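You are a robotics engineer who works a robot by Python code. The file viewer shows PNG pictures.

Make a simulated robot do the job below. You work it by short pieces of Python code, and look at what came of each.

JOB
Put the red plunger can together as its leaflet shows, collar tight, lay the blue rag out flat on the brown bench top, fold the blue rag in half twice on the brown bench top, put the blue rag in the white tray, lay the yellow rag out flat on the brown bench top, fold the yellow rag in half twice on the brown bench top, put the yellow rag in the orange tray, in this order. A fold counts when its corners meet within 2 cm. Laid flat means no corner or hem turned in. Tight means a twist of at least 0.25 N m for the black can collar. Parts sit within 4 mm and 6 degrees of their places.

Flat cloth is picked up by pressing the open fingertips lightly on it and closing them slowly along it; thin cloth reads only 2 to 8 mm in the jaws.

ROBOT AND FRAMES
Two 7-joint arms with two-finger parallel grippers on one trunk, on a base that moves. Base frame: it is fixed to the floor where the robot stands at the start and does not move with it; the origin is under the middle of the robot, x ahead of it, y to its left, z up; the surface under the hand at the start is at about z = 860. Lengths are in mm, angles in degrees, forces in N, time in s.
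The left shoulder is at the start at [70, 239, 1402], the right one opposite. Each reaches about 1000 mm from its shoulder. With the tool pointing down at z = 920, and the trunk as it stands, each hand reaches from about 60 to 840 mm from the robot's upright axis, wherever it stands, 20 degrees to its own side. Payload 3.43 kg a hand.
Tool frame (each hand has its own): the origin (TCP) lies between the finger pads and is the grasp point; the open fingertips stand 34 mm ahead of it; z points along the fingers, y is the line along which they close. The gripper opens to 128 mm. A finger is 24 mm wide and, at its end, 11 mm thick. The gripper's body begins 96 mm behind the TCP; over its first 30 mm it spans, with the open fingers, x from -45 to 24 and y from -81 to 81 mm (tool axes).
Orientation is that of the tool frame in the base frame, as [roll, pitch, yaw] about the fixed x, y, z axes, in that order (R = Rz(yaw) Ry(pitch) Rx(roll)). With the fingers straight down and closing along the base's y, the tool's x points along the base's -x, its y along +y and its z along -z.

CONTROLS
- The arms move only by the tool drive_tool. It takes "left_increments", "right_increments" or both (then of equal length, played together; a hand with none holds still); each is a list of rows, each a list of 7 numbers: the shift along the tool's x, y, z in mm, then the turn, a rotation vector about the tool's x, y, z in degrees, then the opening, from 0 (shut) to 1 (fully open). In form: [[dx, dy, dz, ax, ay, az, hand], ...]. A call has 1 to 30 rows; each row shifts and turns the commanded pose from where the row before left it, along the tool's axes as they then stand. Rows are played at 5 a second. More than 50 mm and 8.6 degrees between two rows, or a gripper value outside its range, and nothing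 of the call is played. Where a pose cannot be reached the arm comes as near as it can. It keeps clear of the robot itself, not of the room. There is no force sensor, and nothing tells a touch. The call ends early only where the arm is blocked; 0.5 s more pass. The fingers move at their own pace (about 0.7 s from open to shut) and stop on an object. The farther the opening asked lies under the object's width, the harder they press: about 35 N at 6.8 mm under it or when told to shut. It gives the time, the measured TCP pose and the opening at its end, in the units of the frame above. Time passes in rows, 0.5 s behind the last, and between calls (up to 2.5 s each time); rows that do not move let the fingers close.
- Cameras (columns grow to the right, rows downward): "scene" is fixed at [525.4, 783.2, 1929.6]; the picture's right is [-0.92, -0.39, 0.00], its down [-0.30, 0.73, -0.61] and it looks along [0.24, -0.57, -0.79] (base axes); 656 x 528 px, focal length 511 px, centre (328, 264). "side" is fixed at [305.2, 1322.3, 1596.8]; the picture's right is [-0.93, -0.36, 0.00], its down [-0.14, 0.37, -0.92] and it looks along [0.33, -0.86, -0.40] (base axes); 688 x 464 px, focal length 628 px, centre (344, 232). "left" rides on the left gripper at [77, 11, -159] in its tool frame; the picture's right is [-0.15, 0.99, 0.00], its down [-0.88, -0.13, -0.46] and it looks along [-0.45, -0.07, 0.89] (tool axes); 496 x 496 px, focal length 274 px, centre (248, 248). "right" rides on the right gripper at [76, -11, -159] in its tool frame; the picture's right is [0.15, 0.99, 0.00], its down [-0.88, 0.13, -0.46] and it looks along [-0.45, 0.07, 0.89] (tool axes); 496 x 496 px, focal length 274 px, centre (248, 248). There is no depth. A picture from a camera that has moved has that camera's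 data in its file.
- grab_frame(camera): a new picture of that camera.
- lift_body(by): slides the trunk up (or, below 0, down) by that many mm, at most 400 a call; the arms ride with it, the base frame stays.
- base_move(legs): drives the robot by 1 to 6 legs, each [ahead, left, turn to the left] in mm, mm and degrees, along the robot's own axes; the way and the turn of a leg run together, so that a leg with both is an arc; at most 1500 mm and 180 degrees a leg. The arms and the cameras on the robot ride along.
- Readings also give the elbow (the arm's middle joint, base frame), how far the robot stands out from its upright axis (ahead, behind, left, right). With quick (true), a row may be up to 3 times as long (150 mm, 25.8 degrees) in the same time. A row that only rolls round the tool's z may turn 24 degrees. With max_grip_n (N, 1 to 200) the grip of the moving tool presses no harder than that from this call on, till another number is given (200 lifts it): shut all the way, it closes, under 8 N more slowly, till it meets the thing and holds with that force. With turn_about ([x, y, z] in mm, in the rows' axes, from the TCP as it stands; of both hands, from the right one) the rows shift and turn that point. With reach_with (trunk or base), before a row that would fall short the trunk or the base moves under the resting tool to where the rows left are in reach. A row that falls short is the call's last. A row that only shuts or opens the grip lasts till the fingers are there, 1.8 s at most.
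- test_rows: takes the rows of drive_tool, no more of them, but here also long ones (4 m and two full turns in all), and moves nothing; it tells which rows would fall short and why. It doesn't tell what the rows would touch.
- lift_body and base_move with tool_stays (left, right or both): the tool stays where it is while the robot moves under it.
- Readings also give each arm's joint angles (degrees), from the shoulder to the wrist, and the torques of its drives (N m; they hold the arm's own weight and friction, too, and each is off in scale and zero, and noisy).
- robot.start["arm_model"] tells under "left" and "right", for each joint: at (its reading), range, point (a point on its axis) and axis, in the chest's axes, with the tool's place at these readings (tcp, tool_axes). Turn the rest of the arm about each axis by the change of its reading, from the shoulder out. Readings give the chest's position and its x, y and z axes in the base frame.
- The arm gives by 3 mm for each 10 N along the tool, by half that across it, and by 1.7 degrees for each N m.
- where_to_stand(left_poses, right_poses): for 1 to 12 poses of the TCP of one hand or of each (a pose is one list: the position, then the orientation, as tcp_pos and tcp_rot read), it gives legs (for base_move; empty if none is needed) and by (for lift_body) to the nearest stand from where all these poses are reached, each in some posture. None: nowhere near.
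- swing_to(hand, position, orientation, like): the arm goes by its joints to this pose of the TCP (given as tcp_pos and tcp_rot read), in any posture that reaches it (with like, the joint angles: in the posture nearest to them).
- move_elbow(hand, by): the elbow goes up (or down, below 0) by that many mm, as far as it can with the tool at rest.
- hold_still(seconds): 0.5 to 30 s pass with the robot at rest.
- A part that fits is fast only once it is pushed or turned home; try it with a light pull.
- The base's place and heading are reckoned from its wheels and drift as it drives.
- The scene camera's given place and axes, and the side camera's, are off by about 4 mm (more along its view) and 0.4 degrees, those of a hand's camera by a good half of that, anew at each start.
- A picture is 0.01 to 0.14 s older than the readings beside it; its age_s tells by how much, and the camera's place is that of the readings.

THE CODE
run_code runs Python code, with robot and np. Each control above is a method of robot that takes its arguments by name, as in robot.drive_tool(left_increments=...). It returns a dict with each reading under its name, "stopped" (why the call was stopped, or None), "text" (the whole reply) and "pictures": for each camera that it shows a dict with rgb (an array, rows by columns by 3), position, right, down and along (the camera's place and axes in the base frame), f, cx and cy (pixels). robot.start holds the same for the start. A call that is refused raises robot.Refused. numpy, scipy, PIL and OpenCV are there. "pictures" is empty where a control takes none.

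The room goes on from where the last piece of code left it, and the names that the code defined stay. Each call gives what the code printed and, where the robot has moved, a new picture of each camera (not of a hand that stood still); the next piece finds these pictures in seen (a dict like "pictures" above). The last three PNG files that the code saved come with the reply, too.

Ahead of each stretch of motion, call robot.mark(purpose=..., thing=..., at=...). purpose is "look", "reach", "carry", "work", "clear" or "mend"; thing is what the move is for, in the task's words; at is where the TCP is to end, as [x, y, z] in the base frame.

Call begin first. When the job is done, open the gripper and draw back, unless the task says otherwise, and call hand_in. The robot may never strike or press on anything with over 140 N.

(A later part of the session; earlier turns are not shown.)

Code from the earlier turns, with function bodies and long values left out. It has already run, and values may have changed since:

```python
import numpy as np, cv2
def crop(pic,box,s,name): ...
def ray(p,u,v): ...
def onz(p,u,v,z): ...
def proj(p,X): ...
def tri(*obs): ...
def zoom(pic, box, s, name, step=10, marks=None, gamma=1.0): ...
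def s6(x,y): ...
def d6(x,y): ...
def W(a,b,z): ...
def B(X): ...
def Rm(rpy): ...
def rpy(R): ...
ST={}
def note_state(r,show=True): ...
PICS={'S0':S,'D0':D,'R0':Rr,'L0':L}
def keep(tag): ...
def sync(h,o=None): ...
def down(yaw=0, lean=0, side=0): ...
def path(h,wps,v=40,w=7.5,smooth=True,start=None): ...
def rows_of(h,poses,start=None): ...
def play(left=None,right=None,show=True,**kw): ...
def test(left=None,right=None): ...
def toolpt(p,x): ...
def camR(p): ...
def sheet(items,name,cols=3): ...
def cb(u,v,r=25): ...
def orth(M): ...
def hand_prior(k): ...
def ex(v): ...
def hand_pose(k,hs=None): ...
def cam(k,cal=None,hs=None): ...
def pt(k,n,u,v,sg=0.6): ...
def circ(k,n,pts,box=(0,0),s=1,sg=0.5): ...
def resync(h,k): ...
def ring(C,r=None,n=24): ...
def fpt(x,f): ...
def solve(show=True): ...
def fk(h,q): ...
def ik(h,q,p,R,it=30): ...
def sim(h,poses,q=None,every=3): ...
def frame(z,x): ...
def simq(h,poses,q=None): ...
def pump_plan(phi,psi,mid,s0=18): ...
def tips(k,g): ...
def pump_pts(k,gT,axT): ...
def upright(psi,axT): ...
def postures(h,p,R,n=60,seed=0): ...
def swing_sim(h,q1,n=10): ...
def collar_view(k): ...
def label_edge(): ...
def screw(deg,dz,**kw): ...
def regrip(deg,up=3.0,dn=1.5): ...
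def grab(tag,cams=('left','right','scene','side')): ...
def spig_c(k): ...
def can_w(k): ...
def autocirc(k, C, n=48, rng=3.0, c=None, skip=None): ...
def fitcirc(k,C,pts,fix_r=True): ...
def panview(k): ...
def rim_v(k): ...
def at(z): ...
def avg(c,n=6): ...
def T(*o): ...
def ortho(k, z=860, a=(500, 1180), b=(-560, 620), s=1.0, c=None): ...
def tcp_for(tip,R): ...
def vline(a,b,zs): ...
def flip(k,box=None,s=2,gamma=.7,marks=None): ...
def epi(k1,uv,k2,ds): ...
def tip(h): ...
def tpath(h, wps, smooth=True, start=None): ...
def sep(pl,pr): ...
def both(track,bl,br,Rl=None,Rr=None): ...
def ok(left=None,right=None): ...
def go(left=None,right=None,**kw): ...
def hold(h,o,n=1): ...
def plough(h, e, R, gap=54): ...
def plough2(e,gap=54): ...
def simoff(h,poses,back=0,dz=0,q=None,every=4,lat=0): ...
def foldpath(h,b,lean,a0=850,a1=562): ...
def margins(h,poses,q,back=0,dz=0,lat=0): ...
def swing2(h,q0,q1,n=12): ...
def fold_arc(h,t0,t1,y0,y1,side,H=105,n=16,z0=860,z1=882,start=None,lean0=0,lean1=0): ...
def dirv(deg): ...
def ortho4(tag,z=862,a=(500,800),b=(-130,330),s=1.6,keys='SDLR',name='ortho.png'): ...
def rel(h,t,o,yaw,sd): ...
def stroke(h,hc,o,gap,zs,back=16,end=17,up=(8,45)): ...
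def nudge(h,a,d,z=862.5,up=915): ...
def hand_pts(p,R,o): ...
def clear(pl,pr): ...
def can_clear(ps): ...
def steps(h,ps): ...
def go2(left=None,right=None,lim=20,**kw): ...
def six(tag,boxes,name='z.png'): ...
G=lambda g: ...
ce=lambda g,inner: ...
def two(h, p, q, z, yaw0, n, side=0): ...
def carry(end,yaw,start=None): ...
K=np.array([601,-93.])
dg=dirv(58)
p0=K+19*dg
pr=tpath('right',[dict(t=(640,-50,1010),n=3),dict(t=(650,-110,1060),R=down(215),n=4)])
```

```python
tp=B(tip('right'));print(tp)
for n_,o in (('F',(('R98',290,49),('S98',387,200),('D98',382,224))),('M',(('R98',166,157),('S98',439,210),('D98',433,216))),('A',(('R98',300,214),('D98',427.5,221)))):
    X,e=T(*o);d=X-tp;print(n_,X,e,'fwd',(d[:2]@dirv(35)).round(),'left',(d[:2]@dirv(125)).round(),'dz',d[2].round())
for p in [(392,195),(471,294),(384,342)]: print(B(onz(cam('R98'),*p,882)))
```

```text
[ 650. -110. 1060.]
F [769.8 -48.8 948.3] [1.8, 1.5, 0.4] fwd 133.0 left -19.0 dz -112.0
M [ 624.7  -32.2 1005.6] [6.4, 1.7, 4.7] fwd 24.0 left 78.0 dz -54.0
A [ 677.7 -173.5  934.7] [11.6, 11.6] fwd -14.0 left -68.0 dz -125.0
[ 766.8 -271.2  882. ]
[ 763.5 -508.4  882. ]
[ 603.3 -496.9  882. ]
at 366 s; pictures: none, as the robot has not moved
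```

```python
pr=tpath('right',[dict(t=(648,-345,1050),R=down(153),n=8),dict(t=(641,-383,1008),R=down(145),n=2)])
sim('right',pr,every=3)
go2(right=pr);grab(99)
six(99,[('R',(60,0,440,300)),('S',(410,105,540,215)),('D',(400,150,530,260))])
```

```text
0 tcp [ 650. -125. 1093.] q [ 106.   67. -123.  133.   82.  -72. -146.] elb [ 486. -401. 1435.] wr [ 650. -125. 1329.] e 0.3
3 tcp [ 649. -213. 1090.] q [ 108.   78. -124.  127.   83.  -75. -140.] elb [ 408. -432. 1417.] wr [ 649. -213. 1326.] e 0.0
6 tcp [ 648. -301. 1086.] q [ 109.   86. -123.  118.   84.  -77. -133.] elb [ 352. -443. 1401.] wr [ 648. -301. 1322.] e 0.0
9 tcp [ 643. -374. 1052.] q [ 107.   89. -125.  108.   84.  -73. -128.] elb [ 328. -445. 1390.] wr [ 643. -374. 1288.] e 0.0
10 tcp [ 641. -383. 1042.] q [ 106.   89. -126.  106.   84.  -71. -128.] elb [ 328. -446. 1389.] wr [ 641. -383. 1278.] e 0.0
clear 246 can 91 [(np.float64(29.4), np.float64(7.8))]
t 368.9 stopped None
  left [777.6, 170.9, 1045.5] bench [ 738.7  296.9 1045.5] [-180.0, 0.1, 40.7] gap 32.4 q [72.3, 27.6, -86.7, 113.1, 73.5, -91.3, -44.7] elb [ 676.  630. 1286.]
  right [569.9, -483.5, 1043.1] bench [ 641.9 -382.8 1043.1] [-179.7, 0.1, -44.3] gap 6.2 q [100.2, 90.0, -119.1, 106.1, 84.7, -71.6, -128.7] elb [ 322. -444. 1388.]
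  err right [0.9 0.2 1.1] [ 0.3  -0.09  0.2 ] tq [9.4, -4.34, 9.38, 0.32, -0.19, 0.35, 0.07]
at 370 s; pictures: scene, right, side, z.png
```

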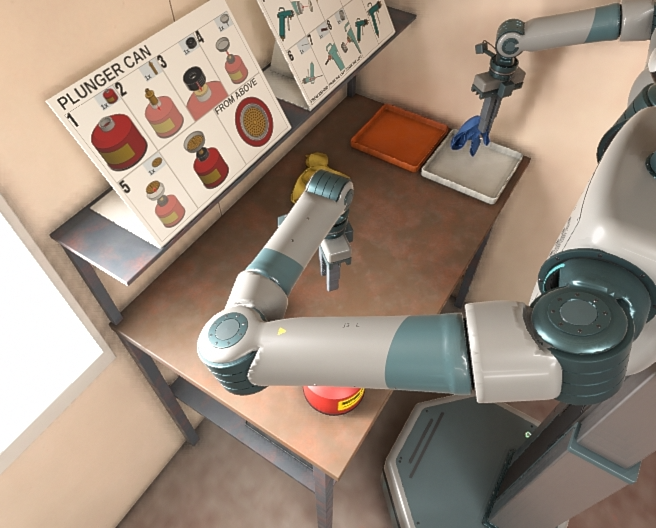

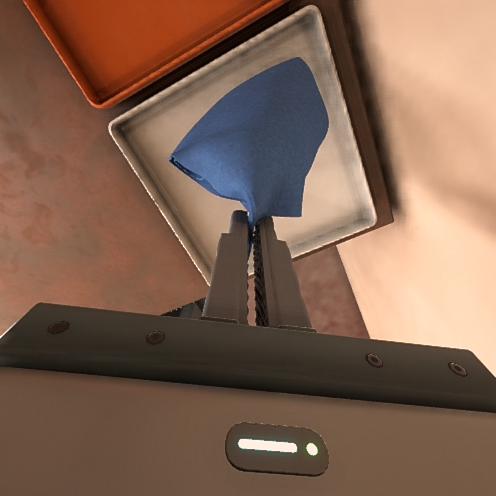

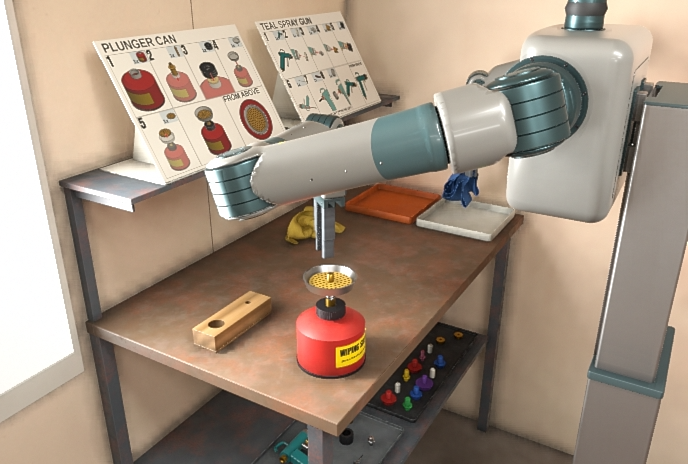

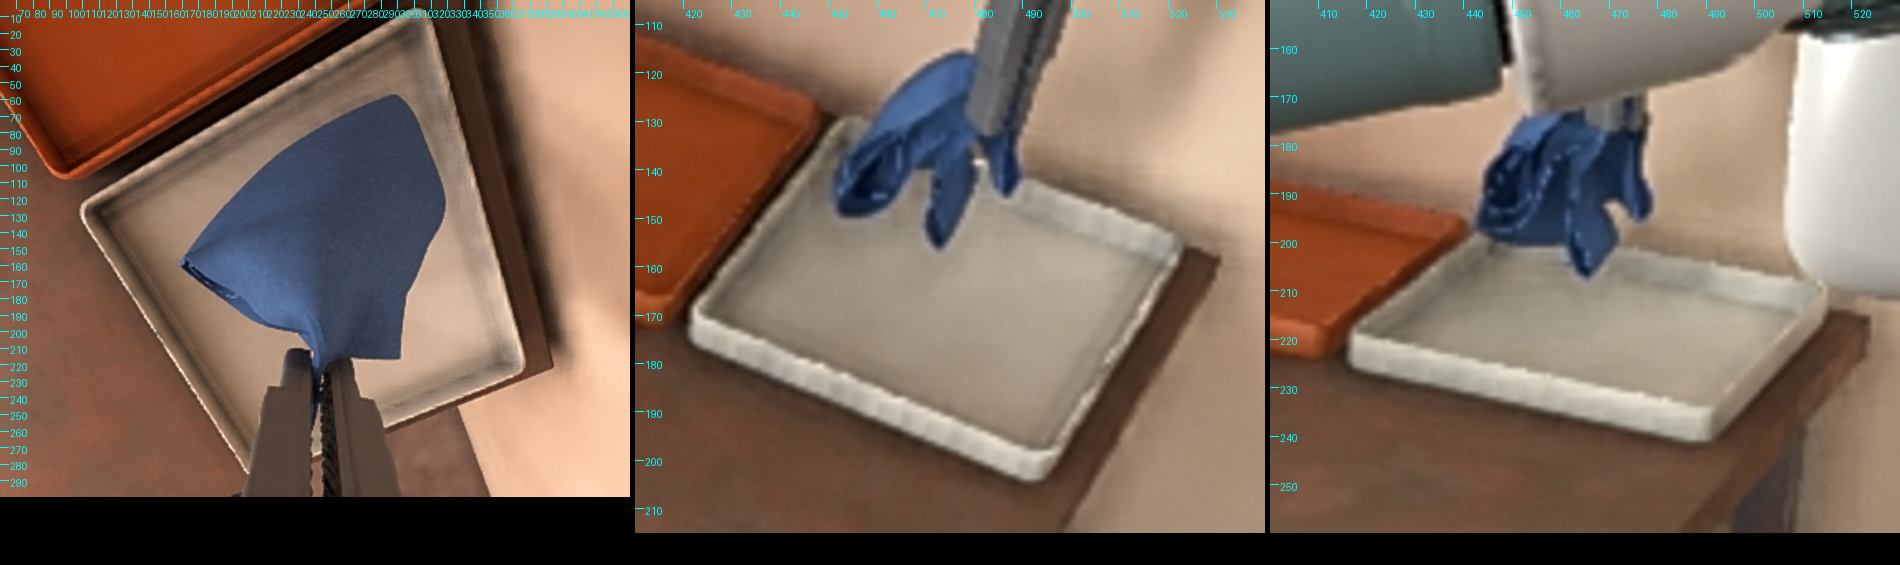

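```python
import inspect
grab(100)
print(tip('right'), ST['right_opening'] if 'right_opening' in ST else [k for k in ST])
sheet([('S100',(400,80,560,240),4.5),('D100',(400,130,540,270),5.2)],'z.png',cols=2)
sheet([('R100',(0,0,496,496),1.9),('L100',(0,0,496,496),1.9)],'z2.png',cols=2)
sheet([('S100',(0,0,656,528),1.4),('D100',(0,0,688,464),1.4)],'z3.png',cols=2)
```

```text
[ 568.99583754 -483.54290075 1008.        ] ['stopped', 'clock', 'left_tcp_pos', 'left_tcp_rot', 'left_finger_gap', 'left_joint angles', 'left_joint torques', 'left_elbow', 'right_tcp_pos', 'right_tcp_rot', 'right_finger_gap', 'right_joint angles', 'right_joint torques', 'right_elbow', 'trunk travel left (down, up)', 'robot x, y, heading', 'stands out', 'chest position', 'chest axes', 'arm_model', "left joints allow a turn about the tool's z of", "right joints allow a turn about the tool's z of", 'left hand out of reach, approached as far as the arm can', 'right hand out of reach, approached as far as the arm can']
at 370 s; pictures: z.png, z2.png, z3.png
```

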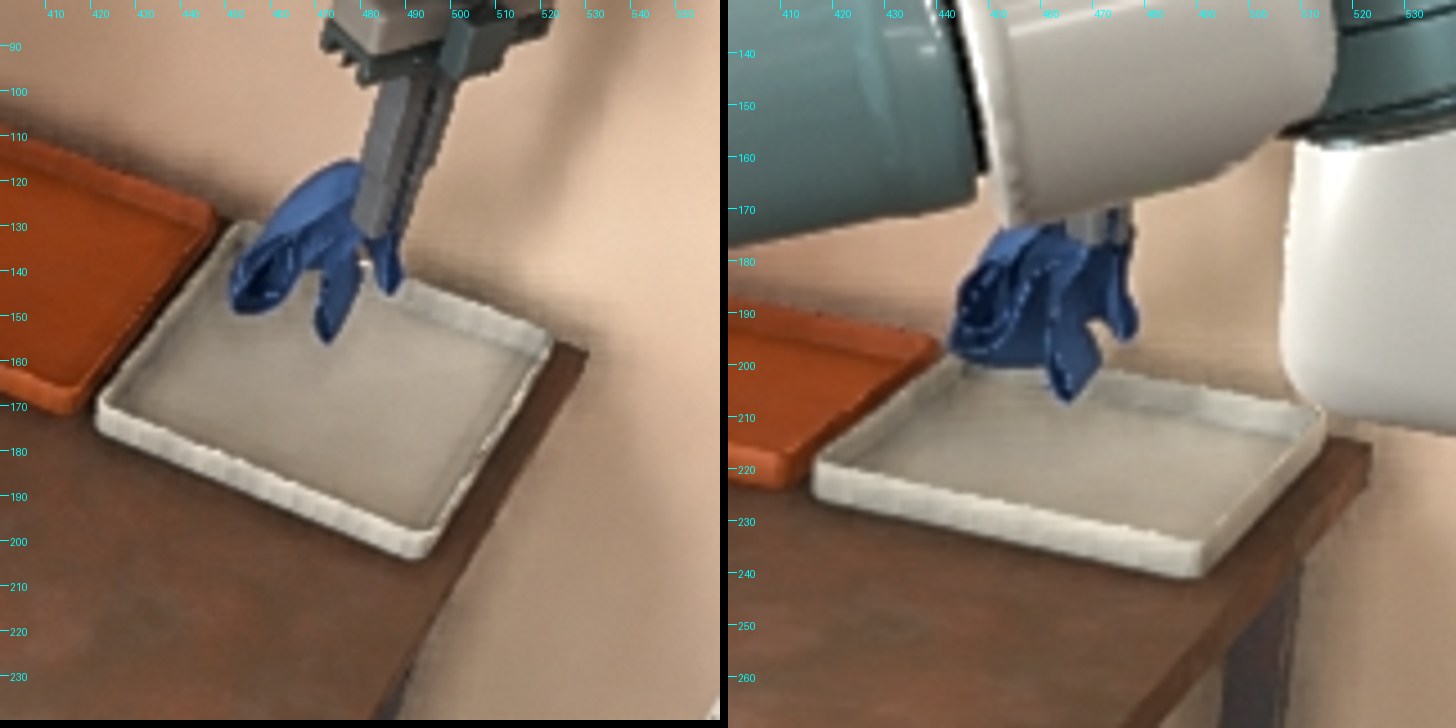

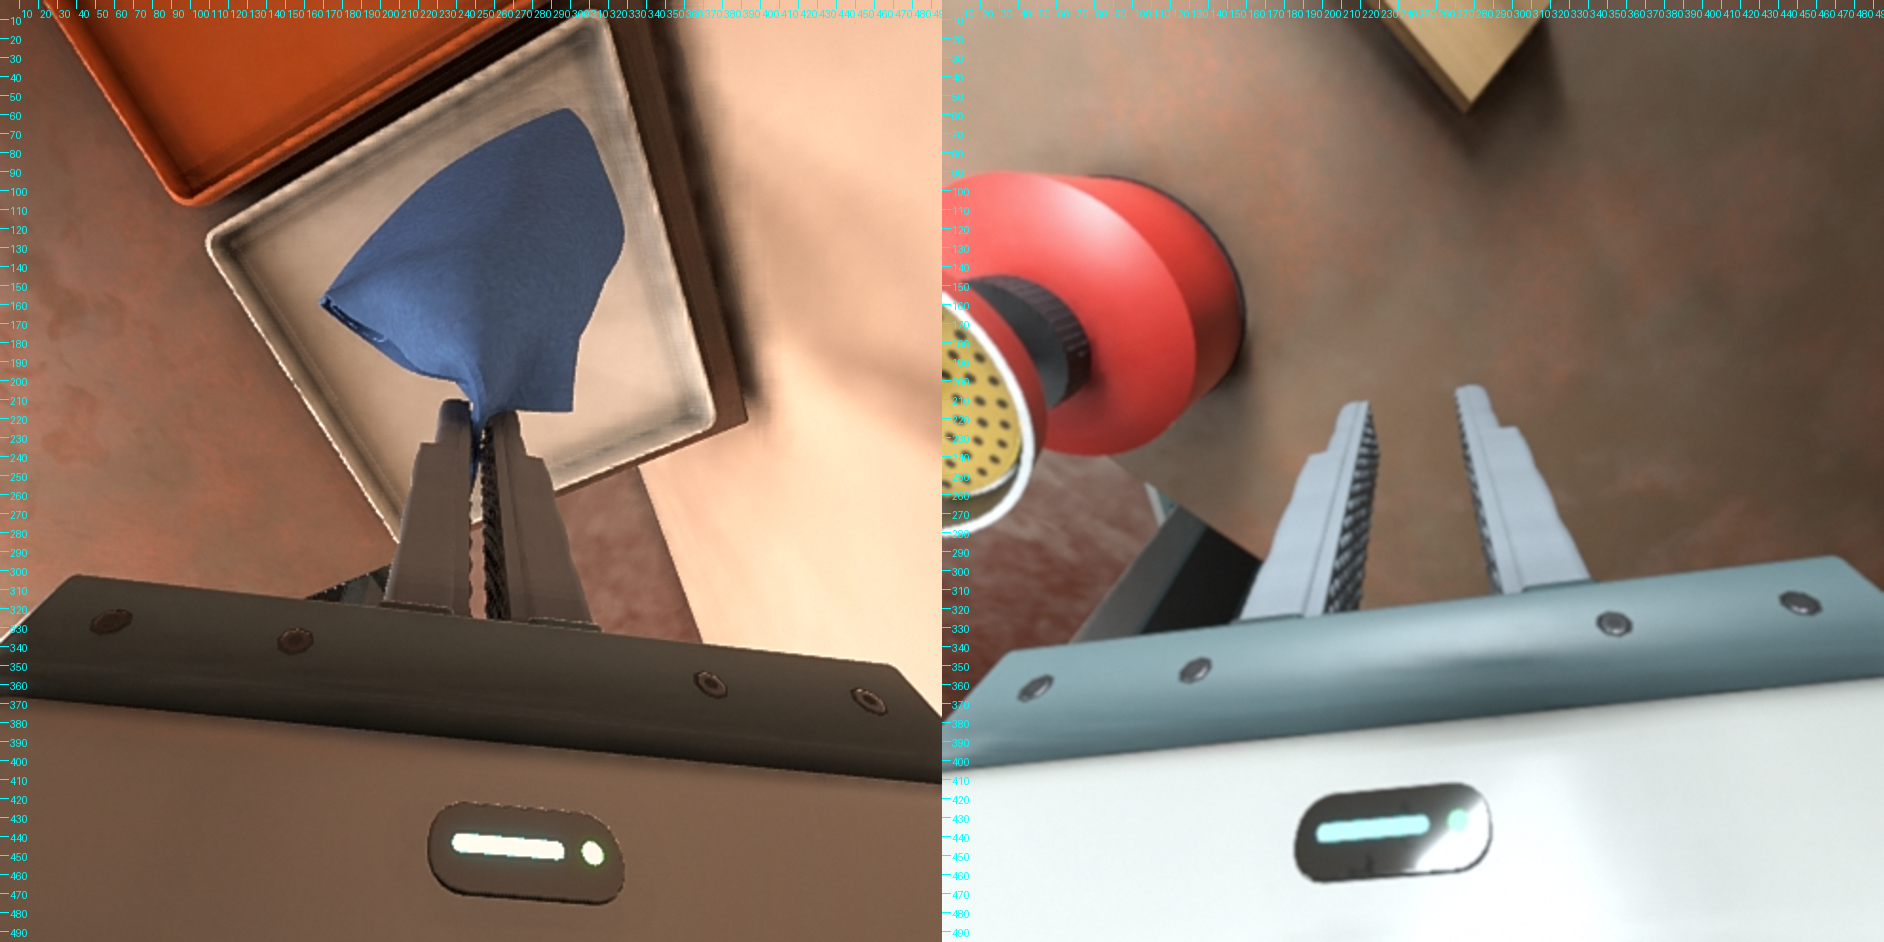

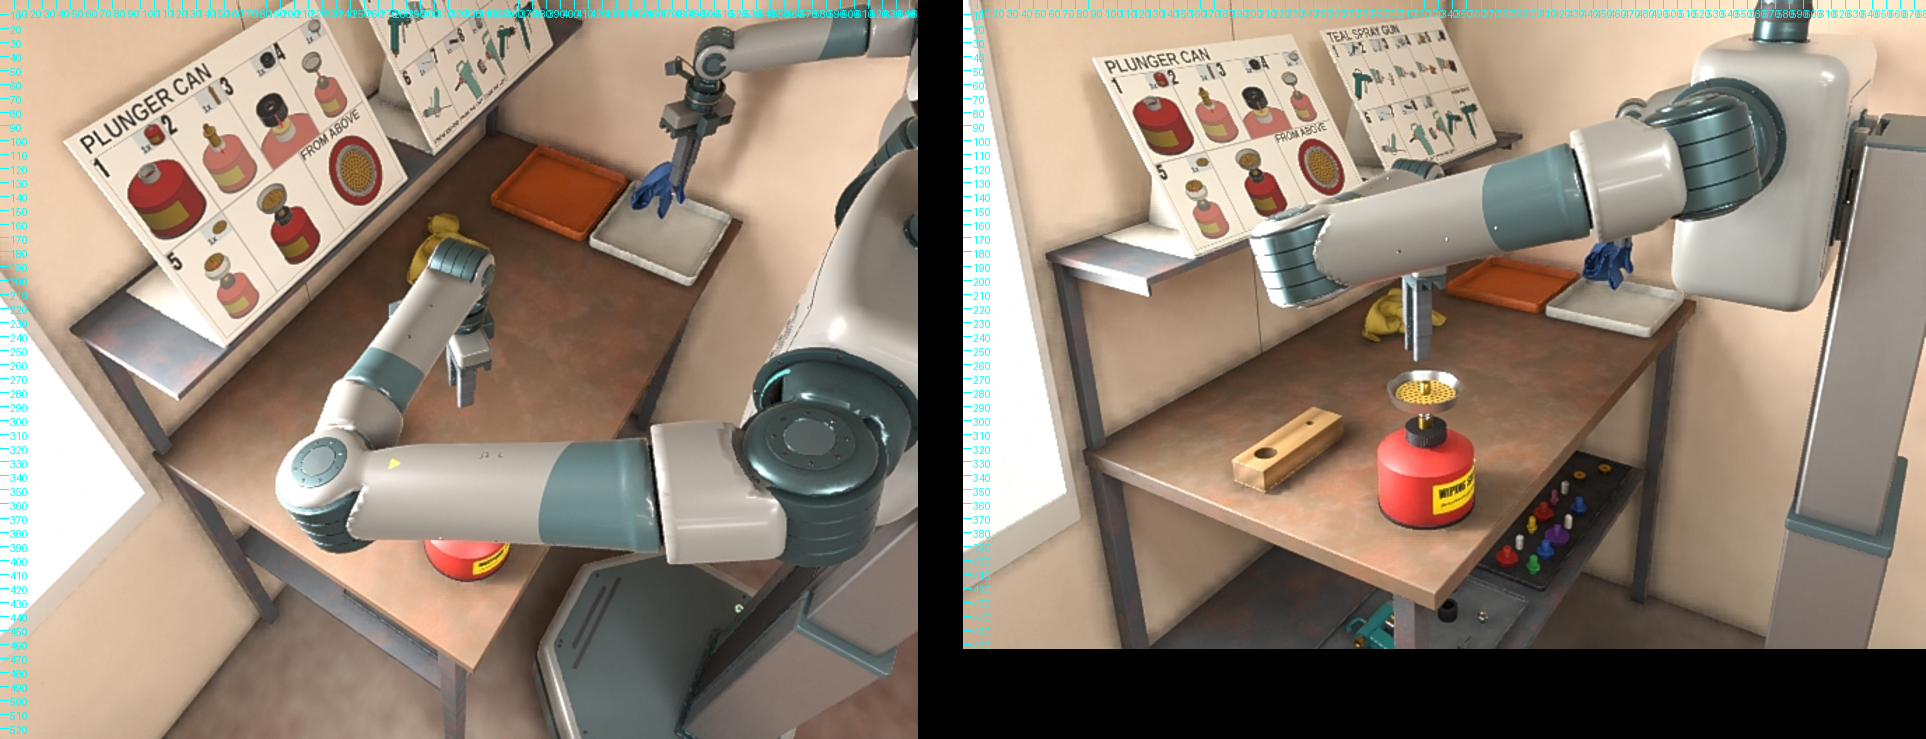

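```python
print('tip',T(('S100',472.5,156),('D100',465,207)))
print('near-right tip',T(('S100',486.5,145),('D100',477,195)))
print('M',T(('S100',453,149),('D100',444,198)))
print('M',T(('S100',453,146),('D100',445,188),('R100',168,158)))
print('A',T(('S100',486.5,145),('D100',477,195),('R100',301,216)))
print('A',T(('S100',472.5,156),('D100',465,207),('R100',301,216)))
print(B(tip('right')))
sheet([('S100',(440,105,500,165),14),('D100',(435,160,495,220),14)],'z.png',cols=2)
sheet([('R100',(150,120,330,300),7)],'z2.png',cols=1)
print([k for k in PICS if k[1:] in('96','97','98','99')])
```

```text
tip (array([ 655. , -388.1,  906. ]), [0.3, 0.3])
near-right tip (array([ 628.8, -412.4,  942.2]), [0.7, 0.7])
M (array([ 708.3, -346.3,  939. ]), [0.8, 0.8])
M (array([ 708.1, -339.5,  965.5]), [8.1, 7.7, 3.5])
A (array([ 622.1, -415. ,  945.3]), [8.5, 7.2, 15.7])
A (array([ 637.1, -401.6,  912.2]), [23.3, 22.5, 45.7])
[ 641. -383. 1008.]
['L96', 'R96', 'S96', 'D96', 'L97', 'R97', 'S97', 'D97', 'L98', 'R98', 'S98', 'D98', 'L99', 'R99', 'S99', 'D99']
at 370 s; pictures: z.png, z2.png
```

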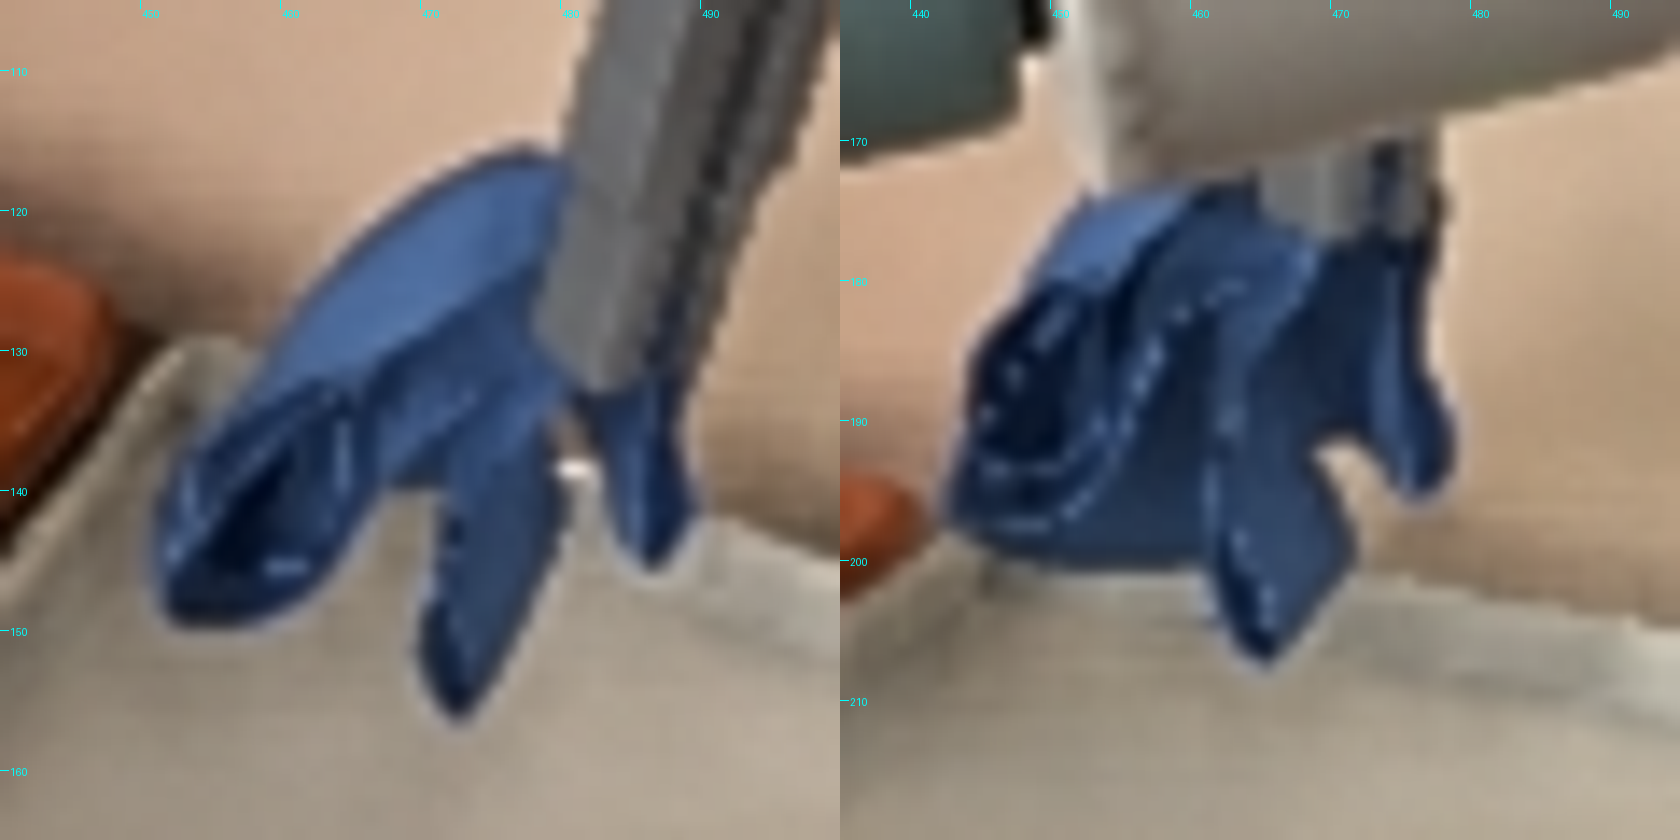

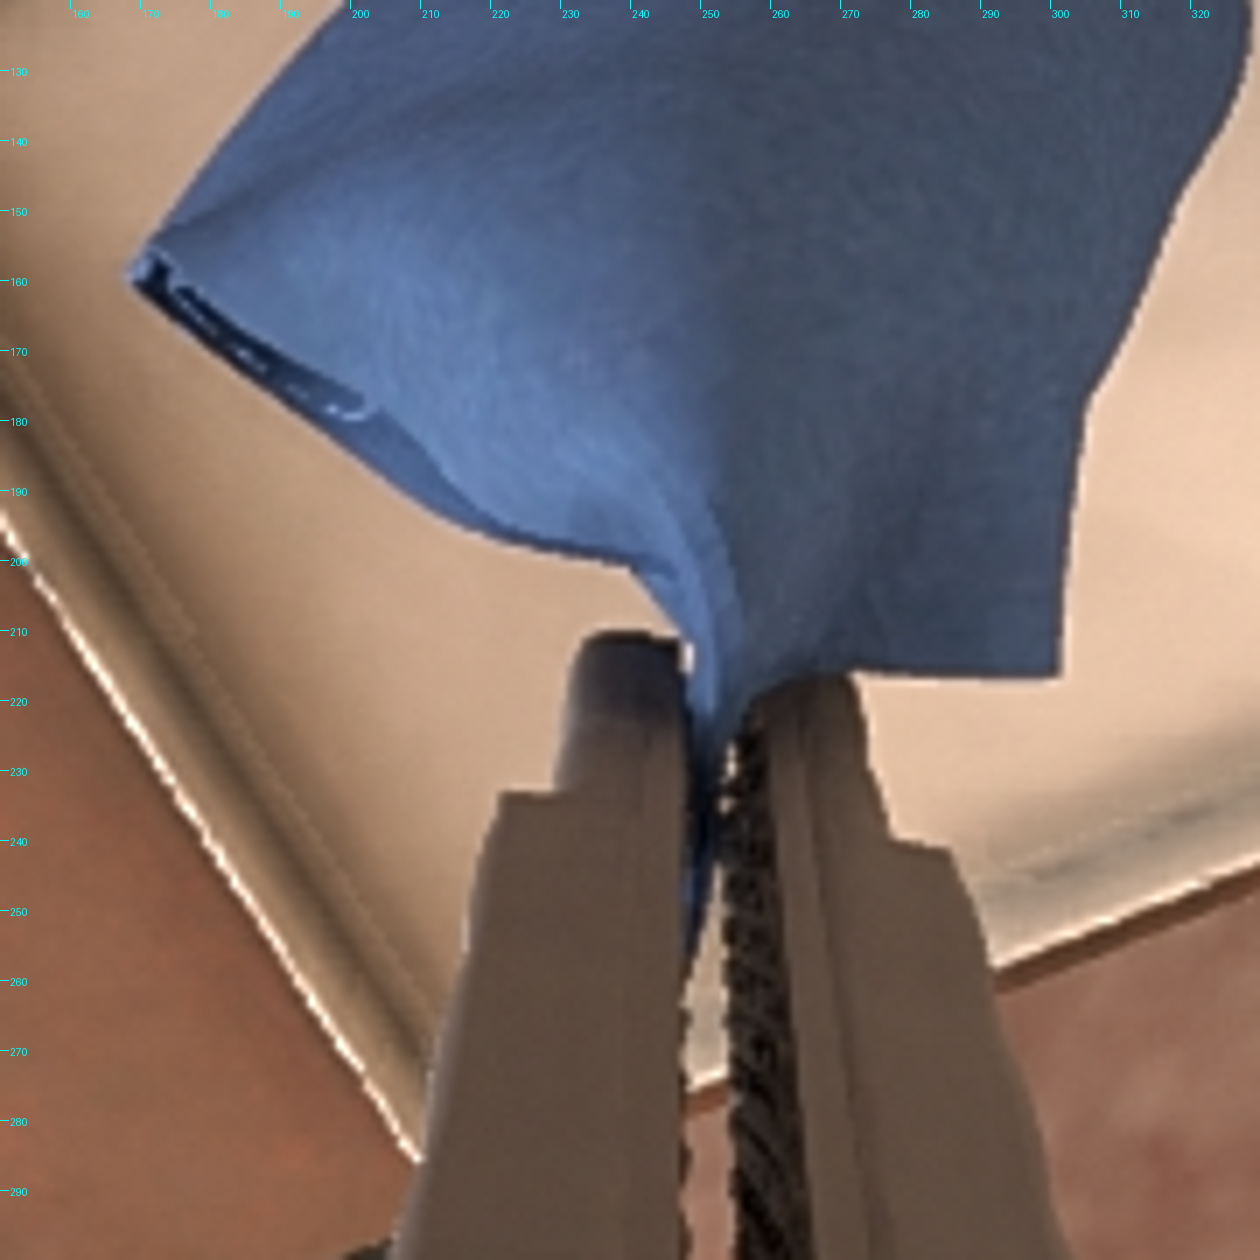

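```python
for t in ('95','96','97','98','99'):
    p=PICS.get('R'+t)
    if p is not None: print(t,B(p['tcp']+34*p['Rt'][:,2]))
sheet([('R'+t,(60,30,440,330),2.5) for t in('96','97','98','99')],'z.png',cols=2)
sheet([('S'+t,(380,130,520,310),3.3) for t in('96','97','98','99')]+[('D'+t,(380,160,520,340),3.3) for t in('96','97','98','99')],'z2.png',cols=4)
```

```text
95 [611.7 -77.2 862.4]
96 [613.2 -74.  862.7]
97 [619.2 -65.  931.1]
98 [ 650.4 -112.3 1060.8]
99 [ 641.9 -382.6 1009.1]
at 370 s; pictures: z.png, z2.png
```

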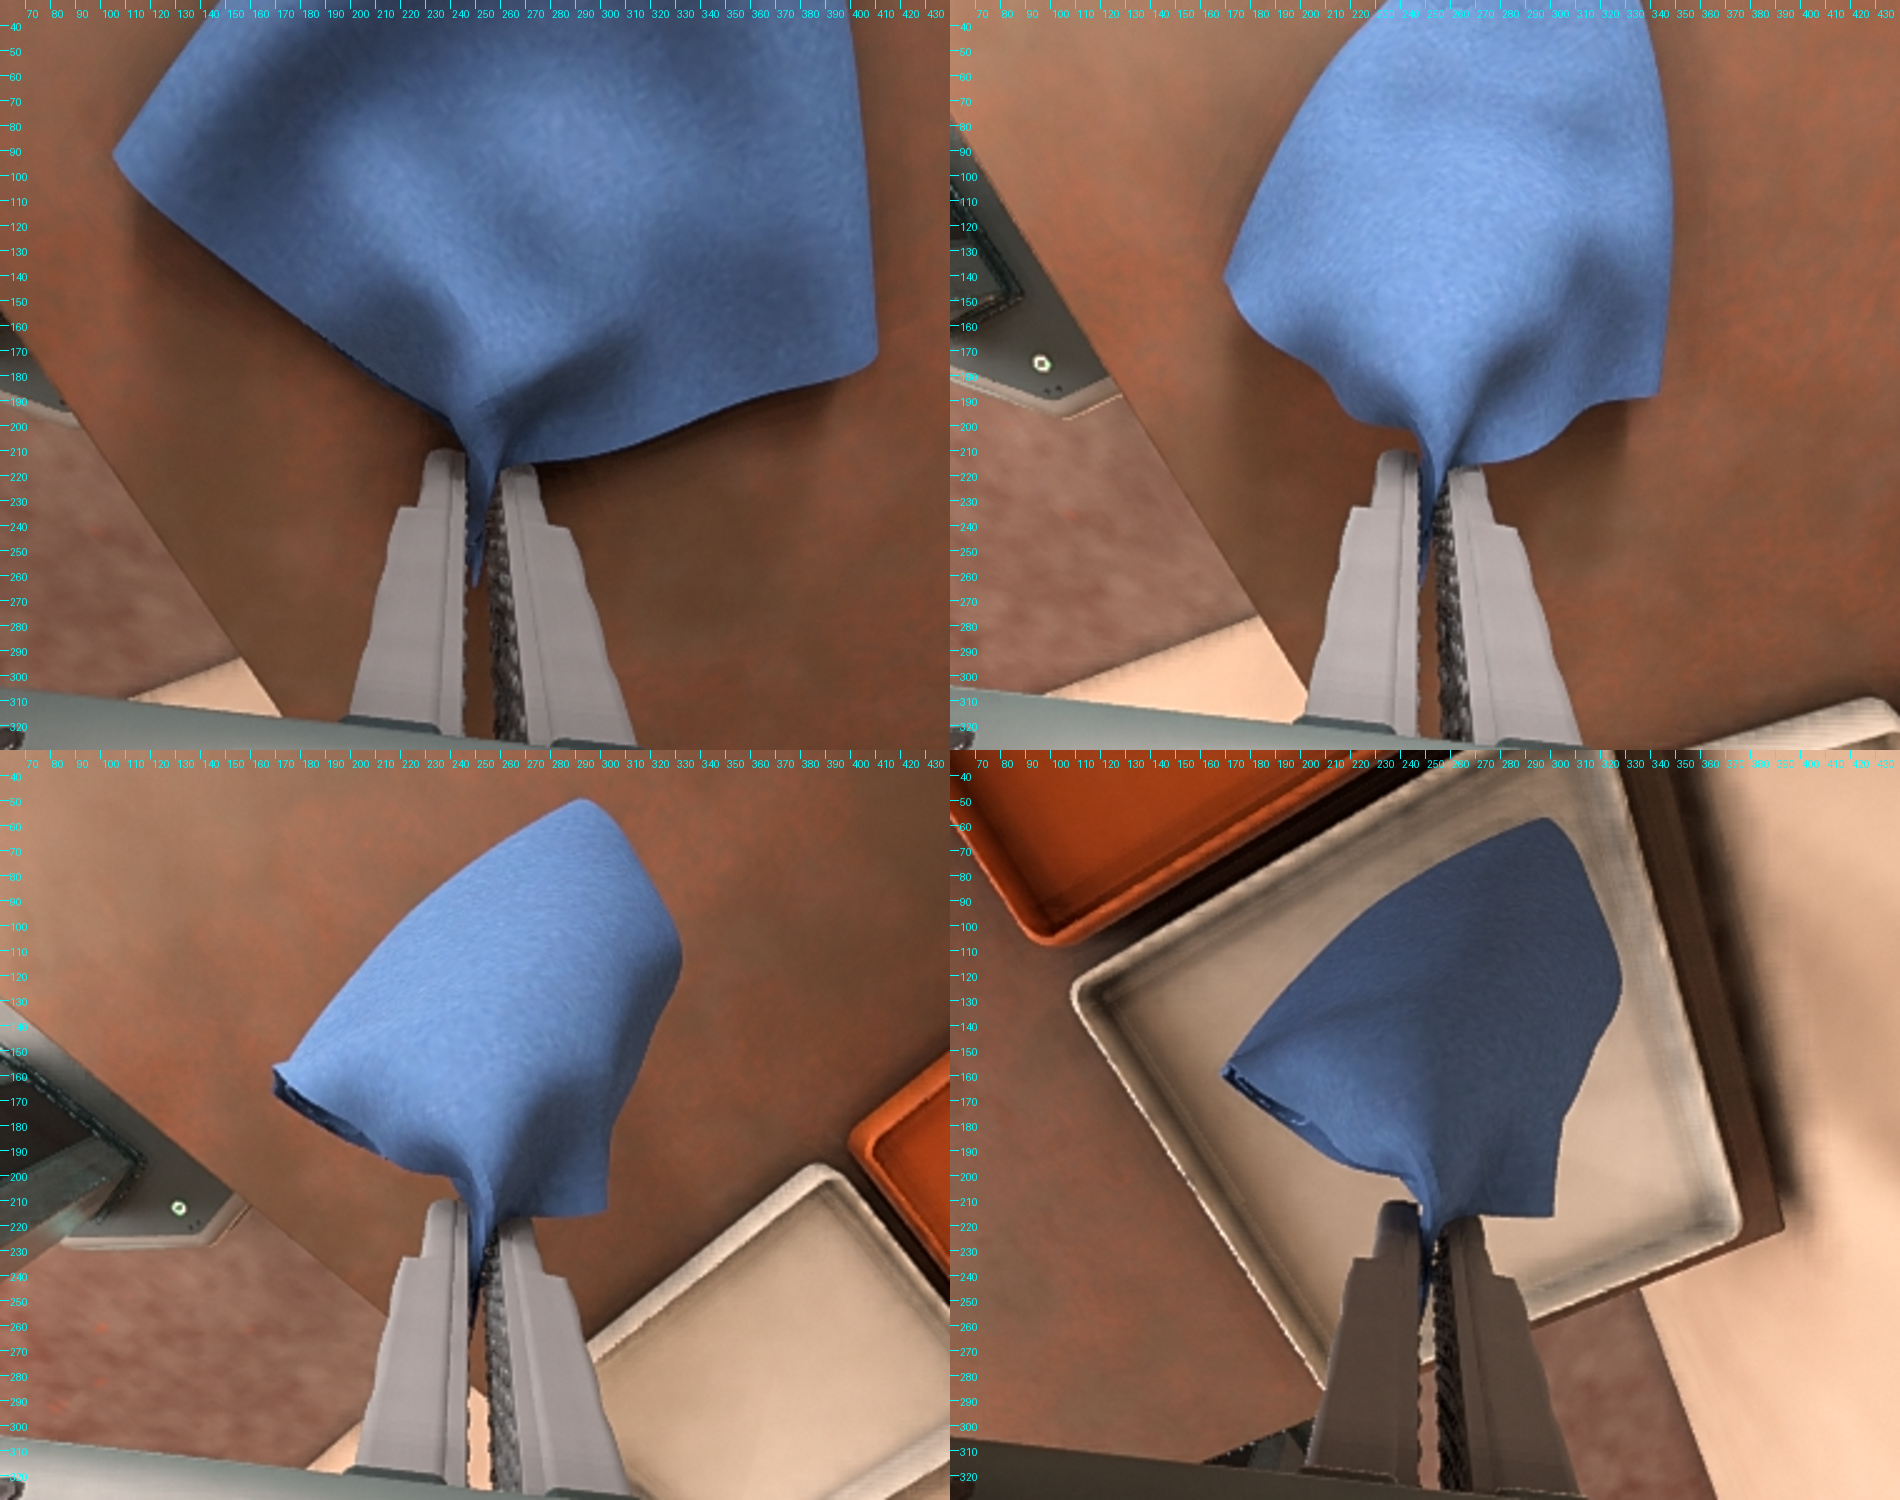

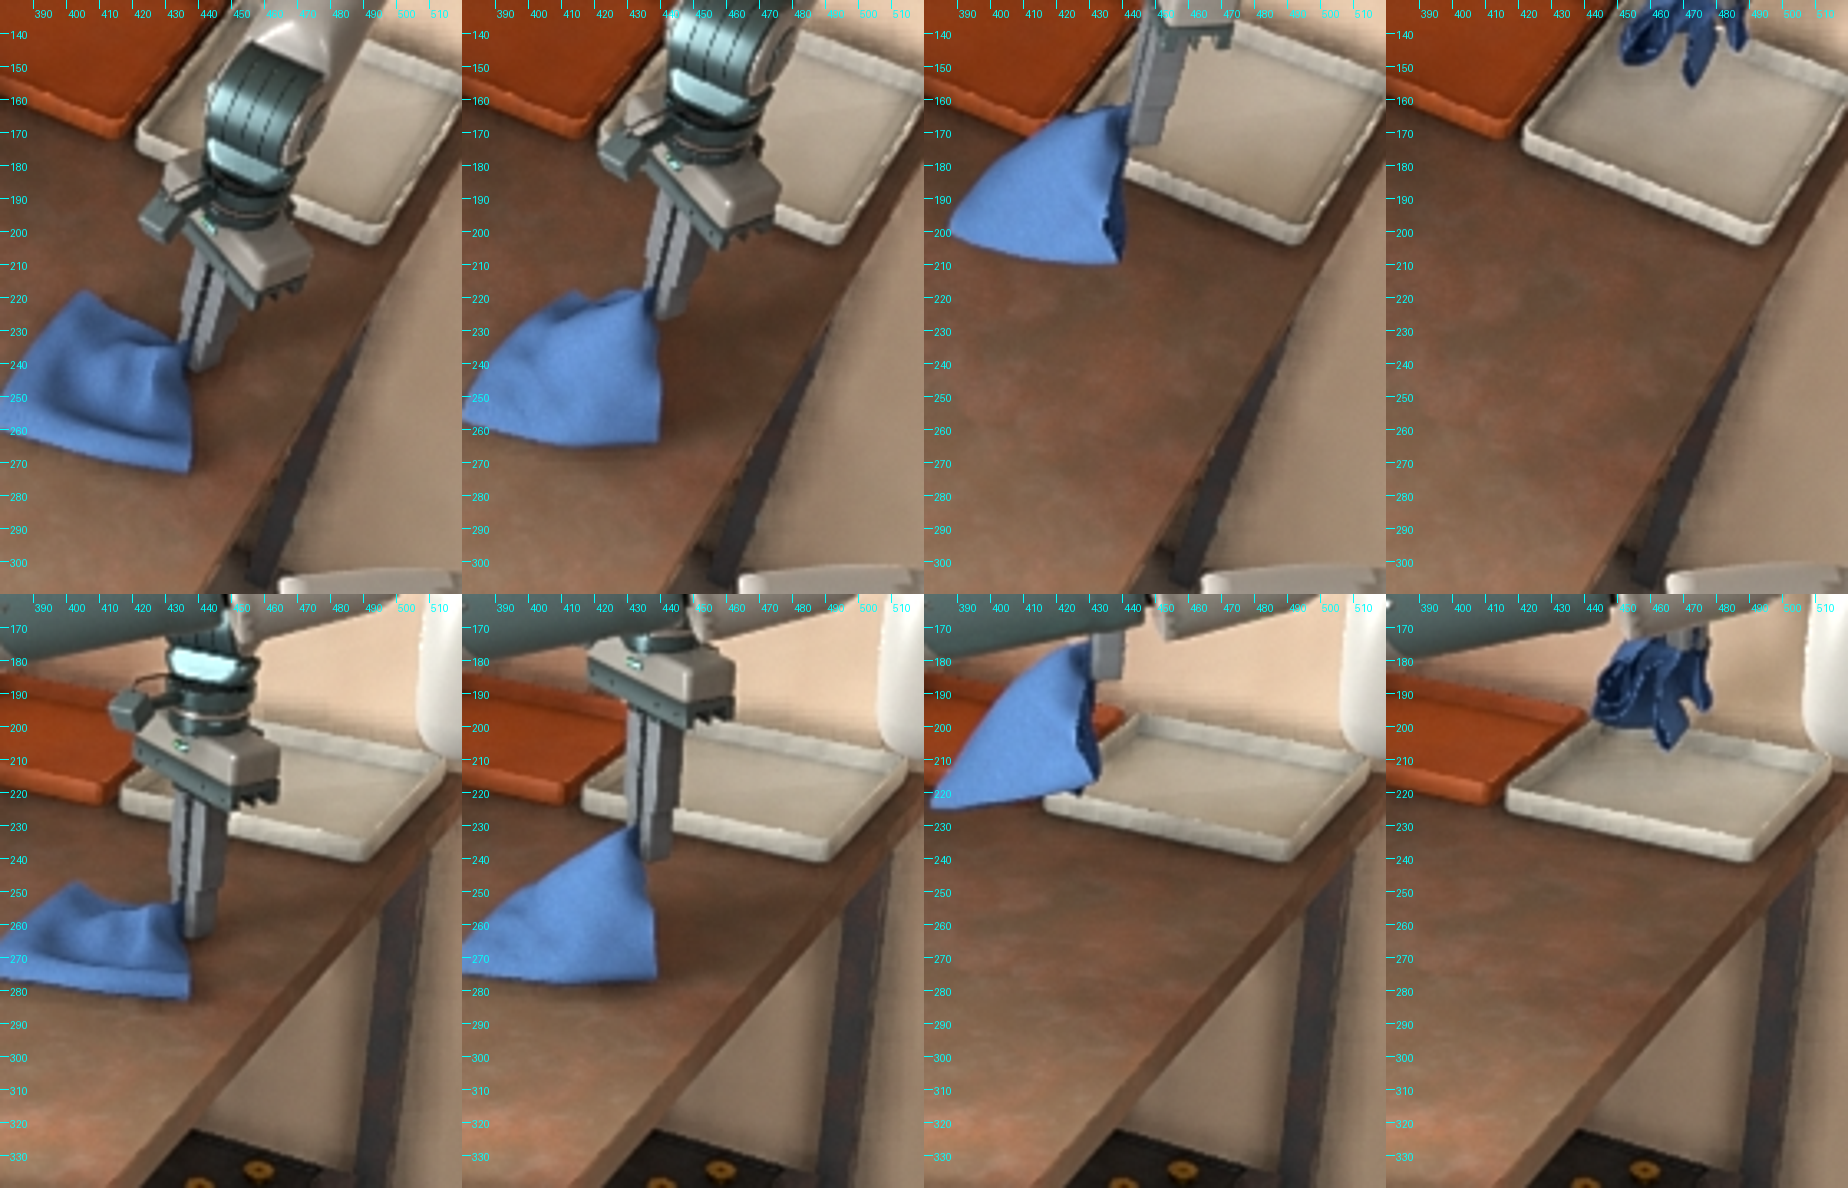

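```python
def epi(k0,u,v,zs,ks):
    for z in zs:
        X=onz(cam(k0),u,v,z);print(z,B(X),[ (k,np.round(proj(cam(k),X),1)) for k in ks])
print('A');epi('R100',301,216,[980,960,940,920,900,880],['S100','D100'])
print('M');epi('R100',168,158,[980,960,940,920,900],['S100','D100'])
print('F');epi('R100',298,56,[940,920,900,880],['S100','D100'])
print('mid');epi('R100',328,120,[960,940,920,900,880],['S100','D100'])
print(proj(cam('R100'),W(655,-388,906)),proj(cam('R100'),W(629,-412,942)))
print(ST['right_finger_gap'])
```

```text
A
980 [ 621.3 -421.   980. ] [('S100', array([493.5, 133.9])), ('D100', array([481.2, 182.9]))]
960 [ 612.8 -421.3  960. ] [('S100', array([494.5, 140.3])), ('D100', array([483.3, 189.6]))]
940 [ 604.3 -421.6  940. ] [('S100', array([495.6, 146.7])), ('D100', array([485.4, 196.2]))]
920 [ 595.9 -421.9  920. ] [('S100', array([496.6, 152.9])), ('D100', array([487.5, 202.8]))]
900 [ 587.4 -422.2  900. ] [('S100', array([497.6, 159. ])), ('D100', array([489.6, 209.4]))]
880 [ 579.  -422.5  880. ] [('S100', array([498.6, 165. ])), ('D100', array([491.7, 215.9]))]
M
980 [ 711.3 -346.   980. ] [('S100', array([454.4, 137.5])), ('D100', array([444.2, 185. ]))]
960 [ 711.  -339.5  960. ] [('S100', array([452.3, 144.3])), ('D100', array([443. , 191.9]))]
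940 [ 710.7 -333.   940. ] [('S100', array([450.2, 151. ])), ('D100', array([441.9, 198.8]))]
920 [ 710.4 -326.5  920. ] [('S100', array([448.2, 157.5])), ('D100', array([440.7, 205.7]))]
900 [ 710.2 -320.   900. ] [('S100', array([446.1, 164. ])), ('D100', array([439.6, 212.6]))]
F
940 [ 730. -468.  940.] [('S100', array([462.1, 124.4])), ('D100', array([452., 185.]))]
920 [ 731.2 -471.9  920. ] [('S100', array([460.9, 128.9])), ('D100', array([451.6, 190.5]))]
900 [ 732.3 -475.8  900. ] [('S100', array([459.8, 133.3])), ('D100', array([451.3, 195.9]))]
880 [ 733.5 -479.6  880. ] [('S100', array([458.6, 137.6])), ('D100', array([450.9, 201.3]))]
mid
960 [ 678.9 -470.   960. ] [('S100', array([479.4, 124.1])), ('D100', array([467.9, 181.5]))]
940 [ 676.  -474.4  940. ] [('S100', array([479.4, 129.1])), ('D100', array([468.8, 187.3]))]
920 [ 673.  -478.7  920. ] [('S100', array([479.3, 133.9])), ('D100', array([469.6, 193. ]))]
900 [ 670.1 -483.   900. ] [('S100', array([479.2, 138.7])), ('D100', array([470.5, 198.6]))]
880 [ 667.1 -487.4  880. ] [('S100', array([479.2, 143.3])), ('D100', array([471.3, 204.2]))]
[248.86204977 177.75549592] [282.83676096 199.34812138]
6.2
at 370 s; pictures: none, as the robot has not moved
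```

```python
print([ (j['range']) for j in robot.start['arm_model']['right']['joints']] if 'joints' in robot.start['arm_model']['right'] else robot.start['arm_model']['right'])
p1=tpath('right',[dict(t=(606,-420,998),R=down(168),n=3),dict(t=(590,-434,972),R=down(180),n=3)])
p2=tpath('right',[dict(t=(588,-428,957),R=down(177),n=2),dict(t=(587,-405,935),R=down(168),n=2),dict(t=(586,-375,912),R=down(156),n=2),dict(t=(586,-345,892),R=down(145),n=2),dict(t=(586,-320,876),R=down(136),n=2)],start=p1[-1])
print(steps('right',p1+p2))
print(ok(None,p1+p2))
```

```text
{'at': [-30.55, 140.05, 25.94, 132.54, 115.29, -52.71, 58.81], 'range': [[-66.0, 170.0], [-23.0, 147.0], [-147.0, 147.0], [2.0, 144.0], [-164.0, 164.0], [-115.0, 115.0], [-172.0, 172.0]], 'point': [[66.2, -164.5, 0.4], [66.2, -240.7, 0.3], [116.1, -323.3, 85.2], [262.4, -505.0, 276.4], [336.5, -439.7, 222.6], [431.3, -283.6, 84.6], [431.5, -283.5, 29.6]], 'axis': [[0.0, -1.0, -0.0009], [-0.8625, -0.0004, 0.506], [0.3879, -0.6427, 0.6606], [-0.0851, 0.6887, 0.72], [0.4139, 0.6818, -0.6032], [0.8558, -0.5172, 0.0026], [0.0039, 0.0014, -1.0]], 'slides': [False, False, False, False, False, False, False], 'tcp': [432.2, -283.3, -151.4], 'tool_axes': [[-1.0, -0.0007, -0.0039], [-0.0008, 1.0, 0.0014], [0.0039, 0.0014, -1.0]]}
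(np.float64(18.9), np.float64(7.7))
True
at 370 s; pictures: scene, side
```

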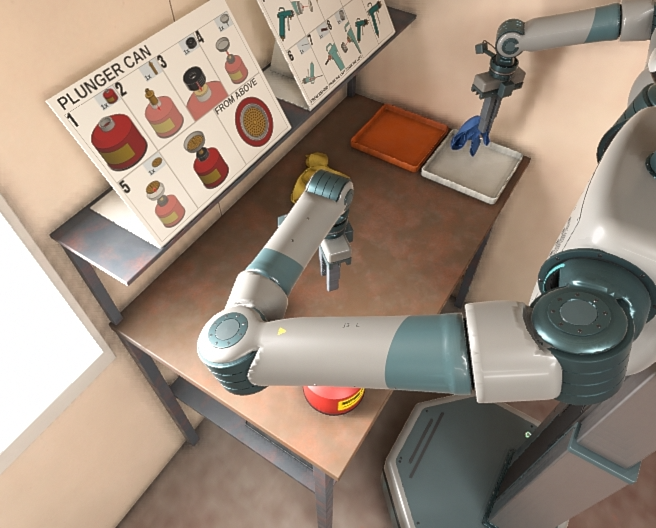

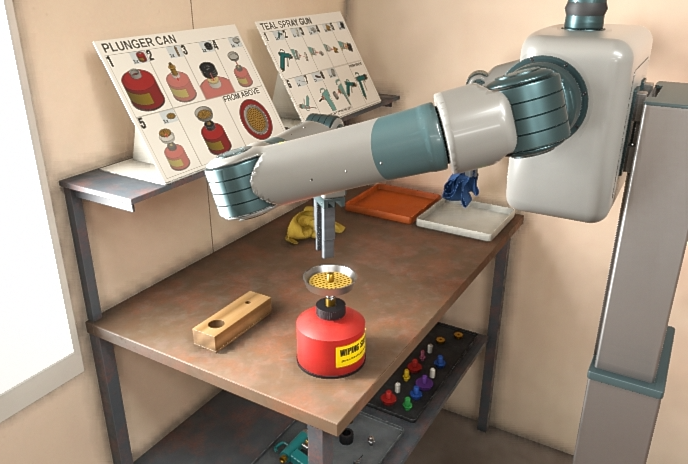

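```python
q=sim('right',p1+p2,every=2)
for p,R,o in p1[-3:]+p2[:2]:
    pts=np.array([p+R@np.array([x,y,z]) for x in(-45,24) for y in(-81,81) for z in(-96,-126)])
    print(B(pts)[:,1].min() if B(pts).ndim>1 else None)
```

```text
0 tcp [ 635. -389. 1040.] q [ 100.   90. -119.  106.   84.  -71. -133.] elb [ 321. -446. 1388.] wr [ 635. -389. 1276.] e 0.1
2 tcp [ 612. -414. 1034.] q [ 100.   94. -120.  105.   84.  -71. -152.] elb [ 295. -447. 1383.] wr [ 612. -414. 1270.] e 0.0
4 tcp [ 598. -427. 1019.] q [  99.   95. -121.  104.   83.  -69. -164.] elb [ 285. -447. 1381.] wr [ 598. -427. 1255.] e 0.2
6 tcp [ 590. -434. 1006.] q [  94.   95. -119.  103.   84.  -66. -171.] elb [ 283. -447. 1382.] wr [ 590. -434. 1242.] e 1.9
8 tcp [ 588. -430.  995.] q [  94.   95. -121.  103.   83.  -64. -168.] elb [ 286. -447. 1382.] wr [ 588. -430. 1231.] e 0.2
10 tcp [ 587. -411.  974.] q [  93.   93. -123.  105.   81.  -60. -157.] elb [ 298. -447. 1381.] wr [ 587. -411. 1210.] e 0.0
12 tcp [ 586. -382.  952.] q [  90.   91. -126.  107.   78.  -56. -139.] elb [ 315. -446. 1380.] wr [ 586. -383. 1188.] e 0.0
14 tcp [ 586. -352.  931.] q [  88.   87. -128.  109.   74.  -53. -121.] elb [ 338. -445. 1377.] wr [ 586. -353. 1167.] e 0.0
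16 tcp [ 586. -326.  914.] q [  85.   84. -129.  111.   70.  -50. -104.] elb [ 360. -442. 1373.] wr [ 586. -326. 1150.] e 0.0
17 tcp [ 586. -320.  910.] q [  85.   83. -129.  112.   69.  -50. -100.] elb [ 365. -441. 1372.] wr [ 586. -320. 1146.] e 0.1
-510.1
-513.5
-515.0
-513.8
-511.4
at 370 s; pictures: none, as the robot has not moved
```

```python
p1=tpath('right',[dict(t=(608,-416,998),R=down(163),n=3),dict(t=(590,-430,974),R=down(172),n=3)])
print(simq('right',p1)[1:])
robot.mark(purpose='carry',thing='blue rag',at=list(W(586,-320,904)))
go2(None,p1)
grab(101)
sheet([('S101',(420,100,540,220),5),('D101',(410,150,530,270),5),('R101',(60,0,440,380),1.6)],'z.png',cols=3)
```

```text
(np.float64(0.2726771054839591), array([70., 51., 25., 38., 80., 44.,  9.]))
clear 523 can 91 [(np.float64(15.9), np.float64(6.0))]
t 371.6 stopped None
  left [777.8, 171.0, 1045.5] bench [ 738.9  297.  1045.5] [-180.0, 0.1, 40.7] gap 32.4 q [72.6, 27.6, -86.5, 113.1, 73.9, -91.5, -44.6] elb [ 675.  631. 1279.]
  right [512.5, -522.6, 1009.7] bench [ 591.7 -430.8 1009.7] [-179.7, 0.2, -17.4] gap 6.2 q [96.2, 95.9, -119.5, 103.2, 83.9, -67.4, -163.8] elb [ 278. -444. 1380.]
  err right [ 1.7 -0.8  1.7] [0.32 0.16 0.1 ] tq [6.61, -2.12, 9.5, 1.2, -0.21, 0.31, -0.04]
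at 372 s; pictures: scene, right, side, z.png
```

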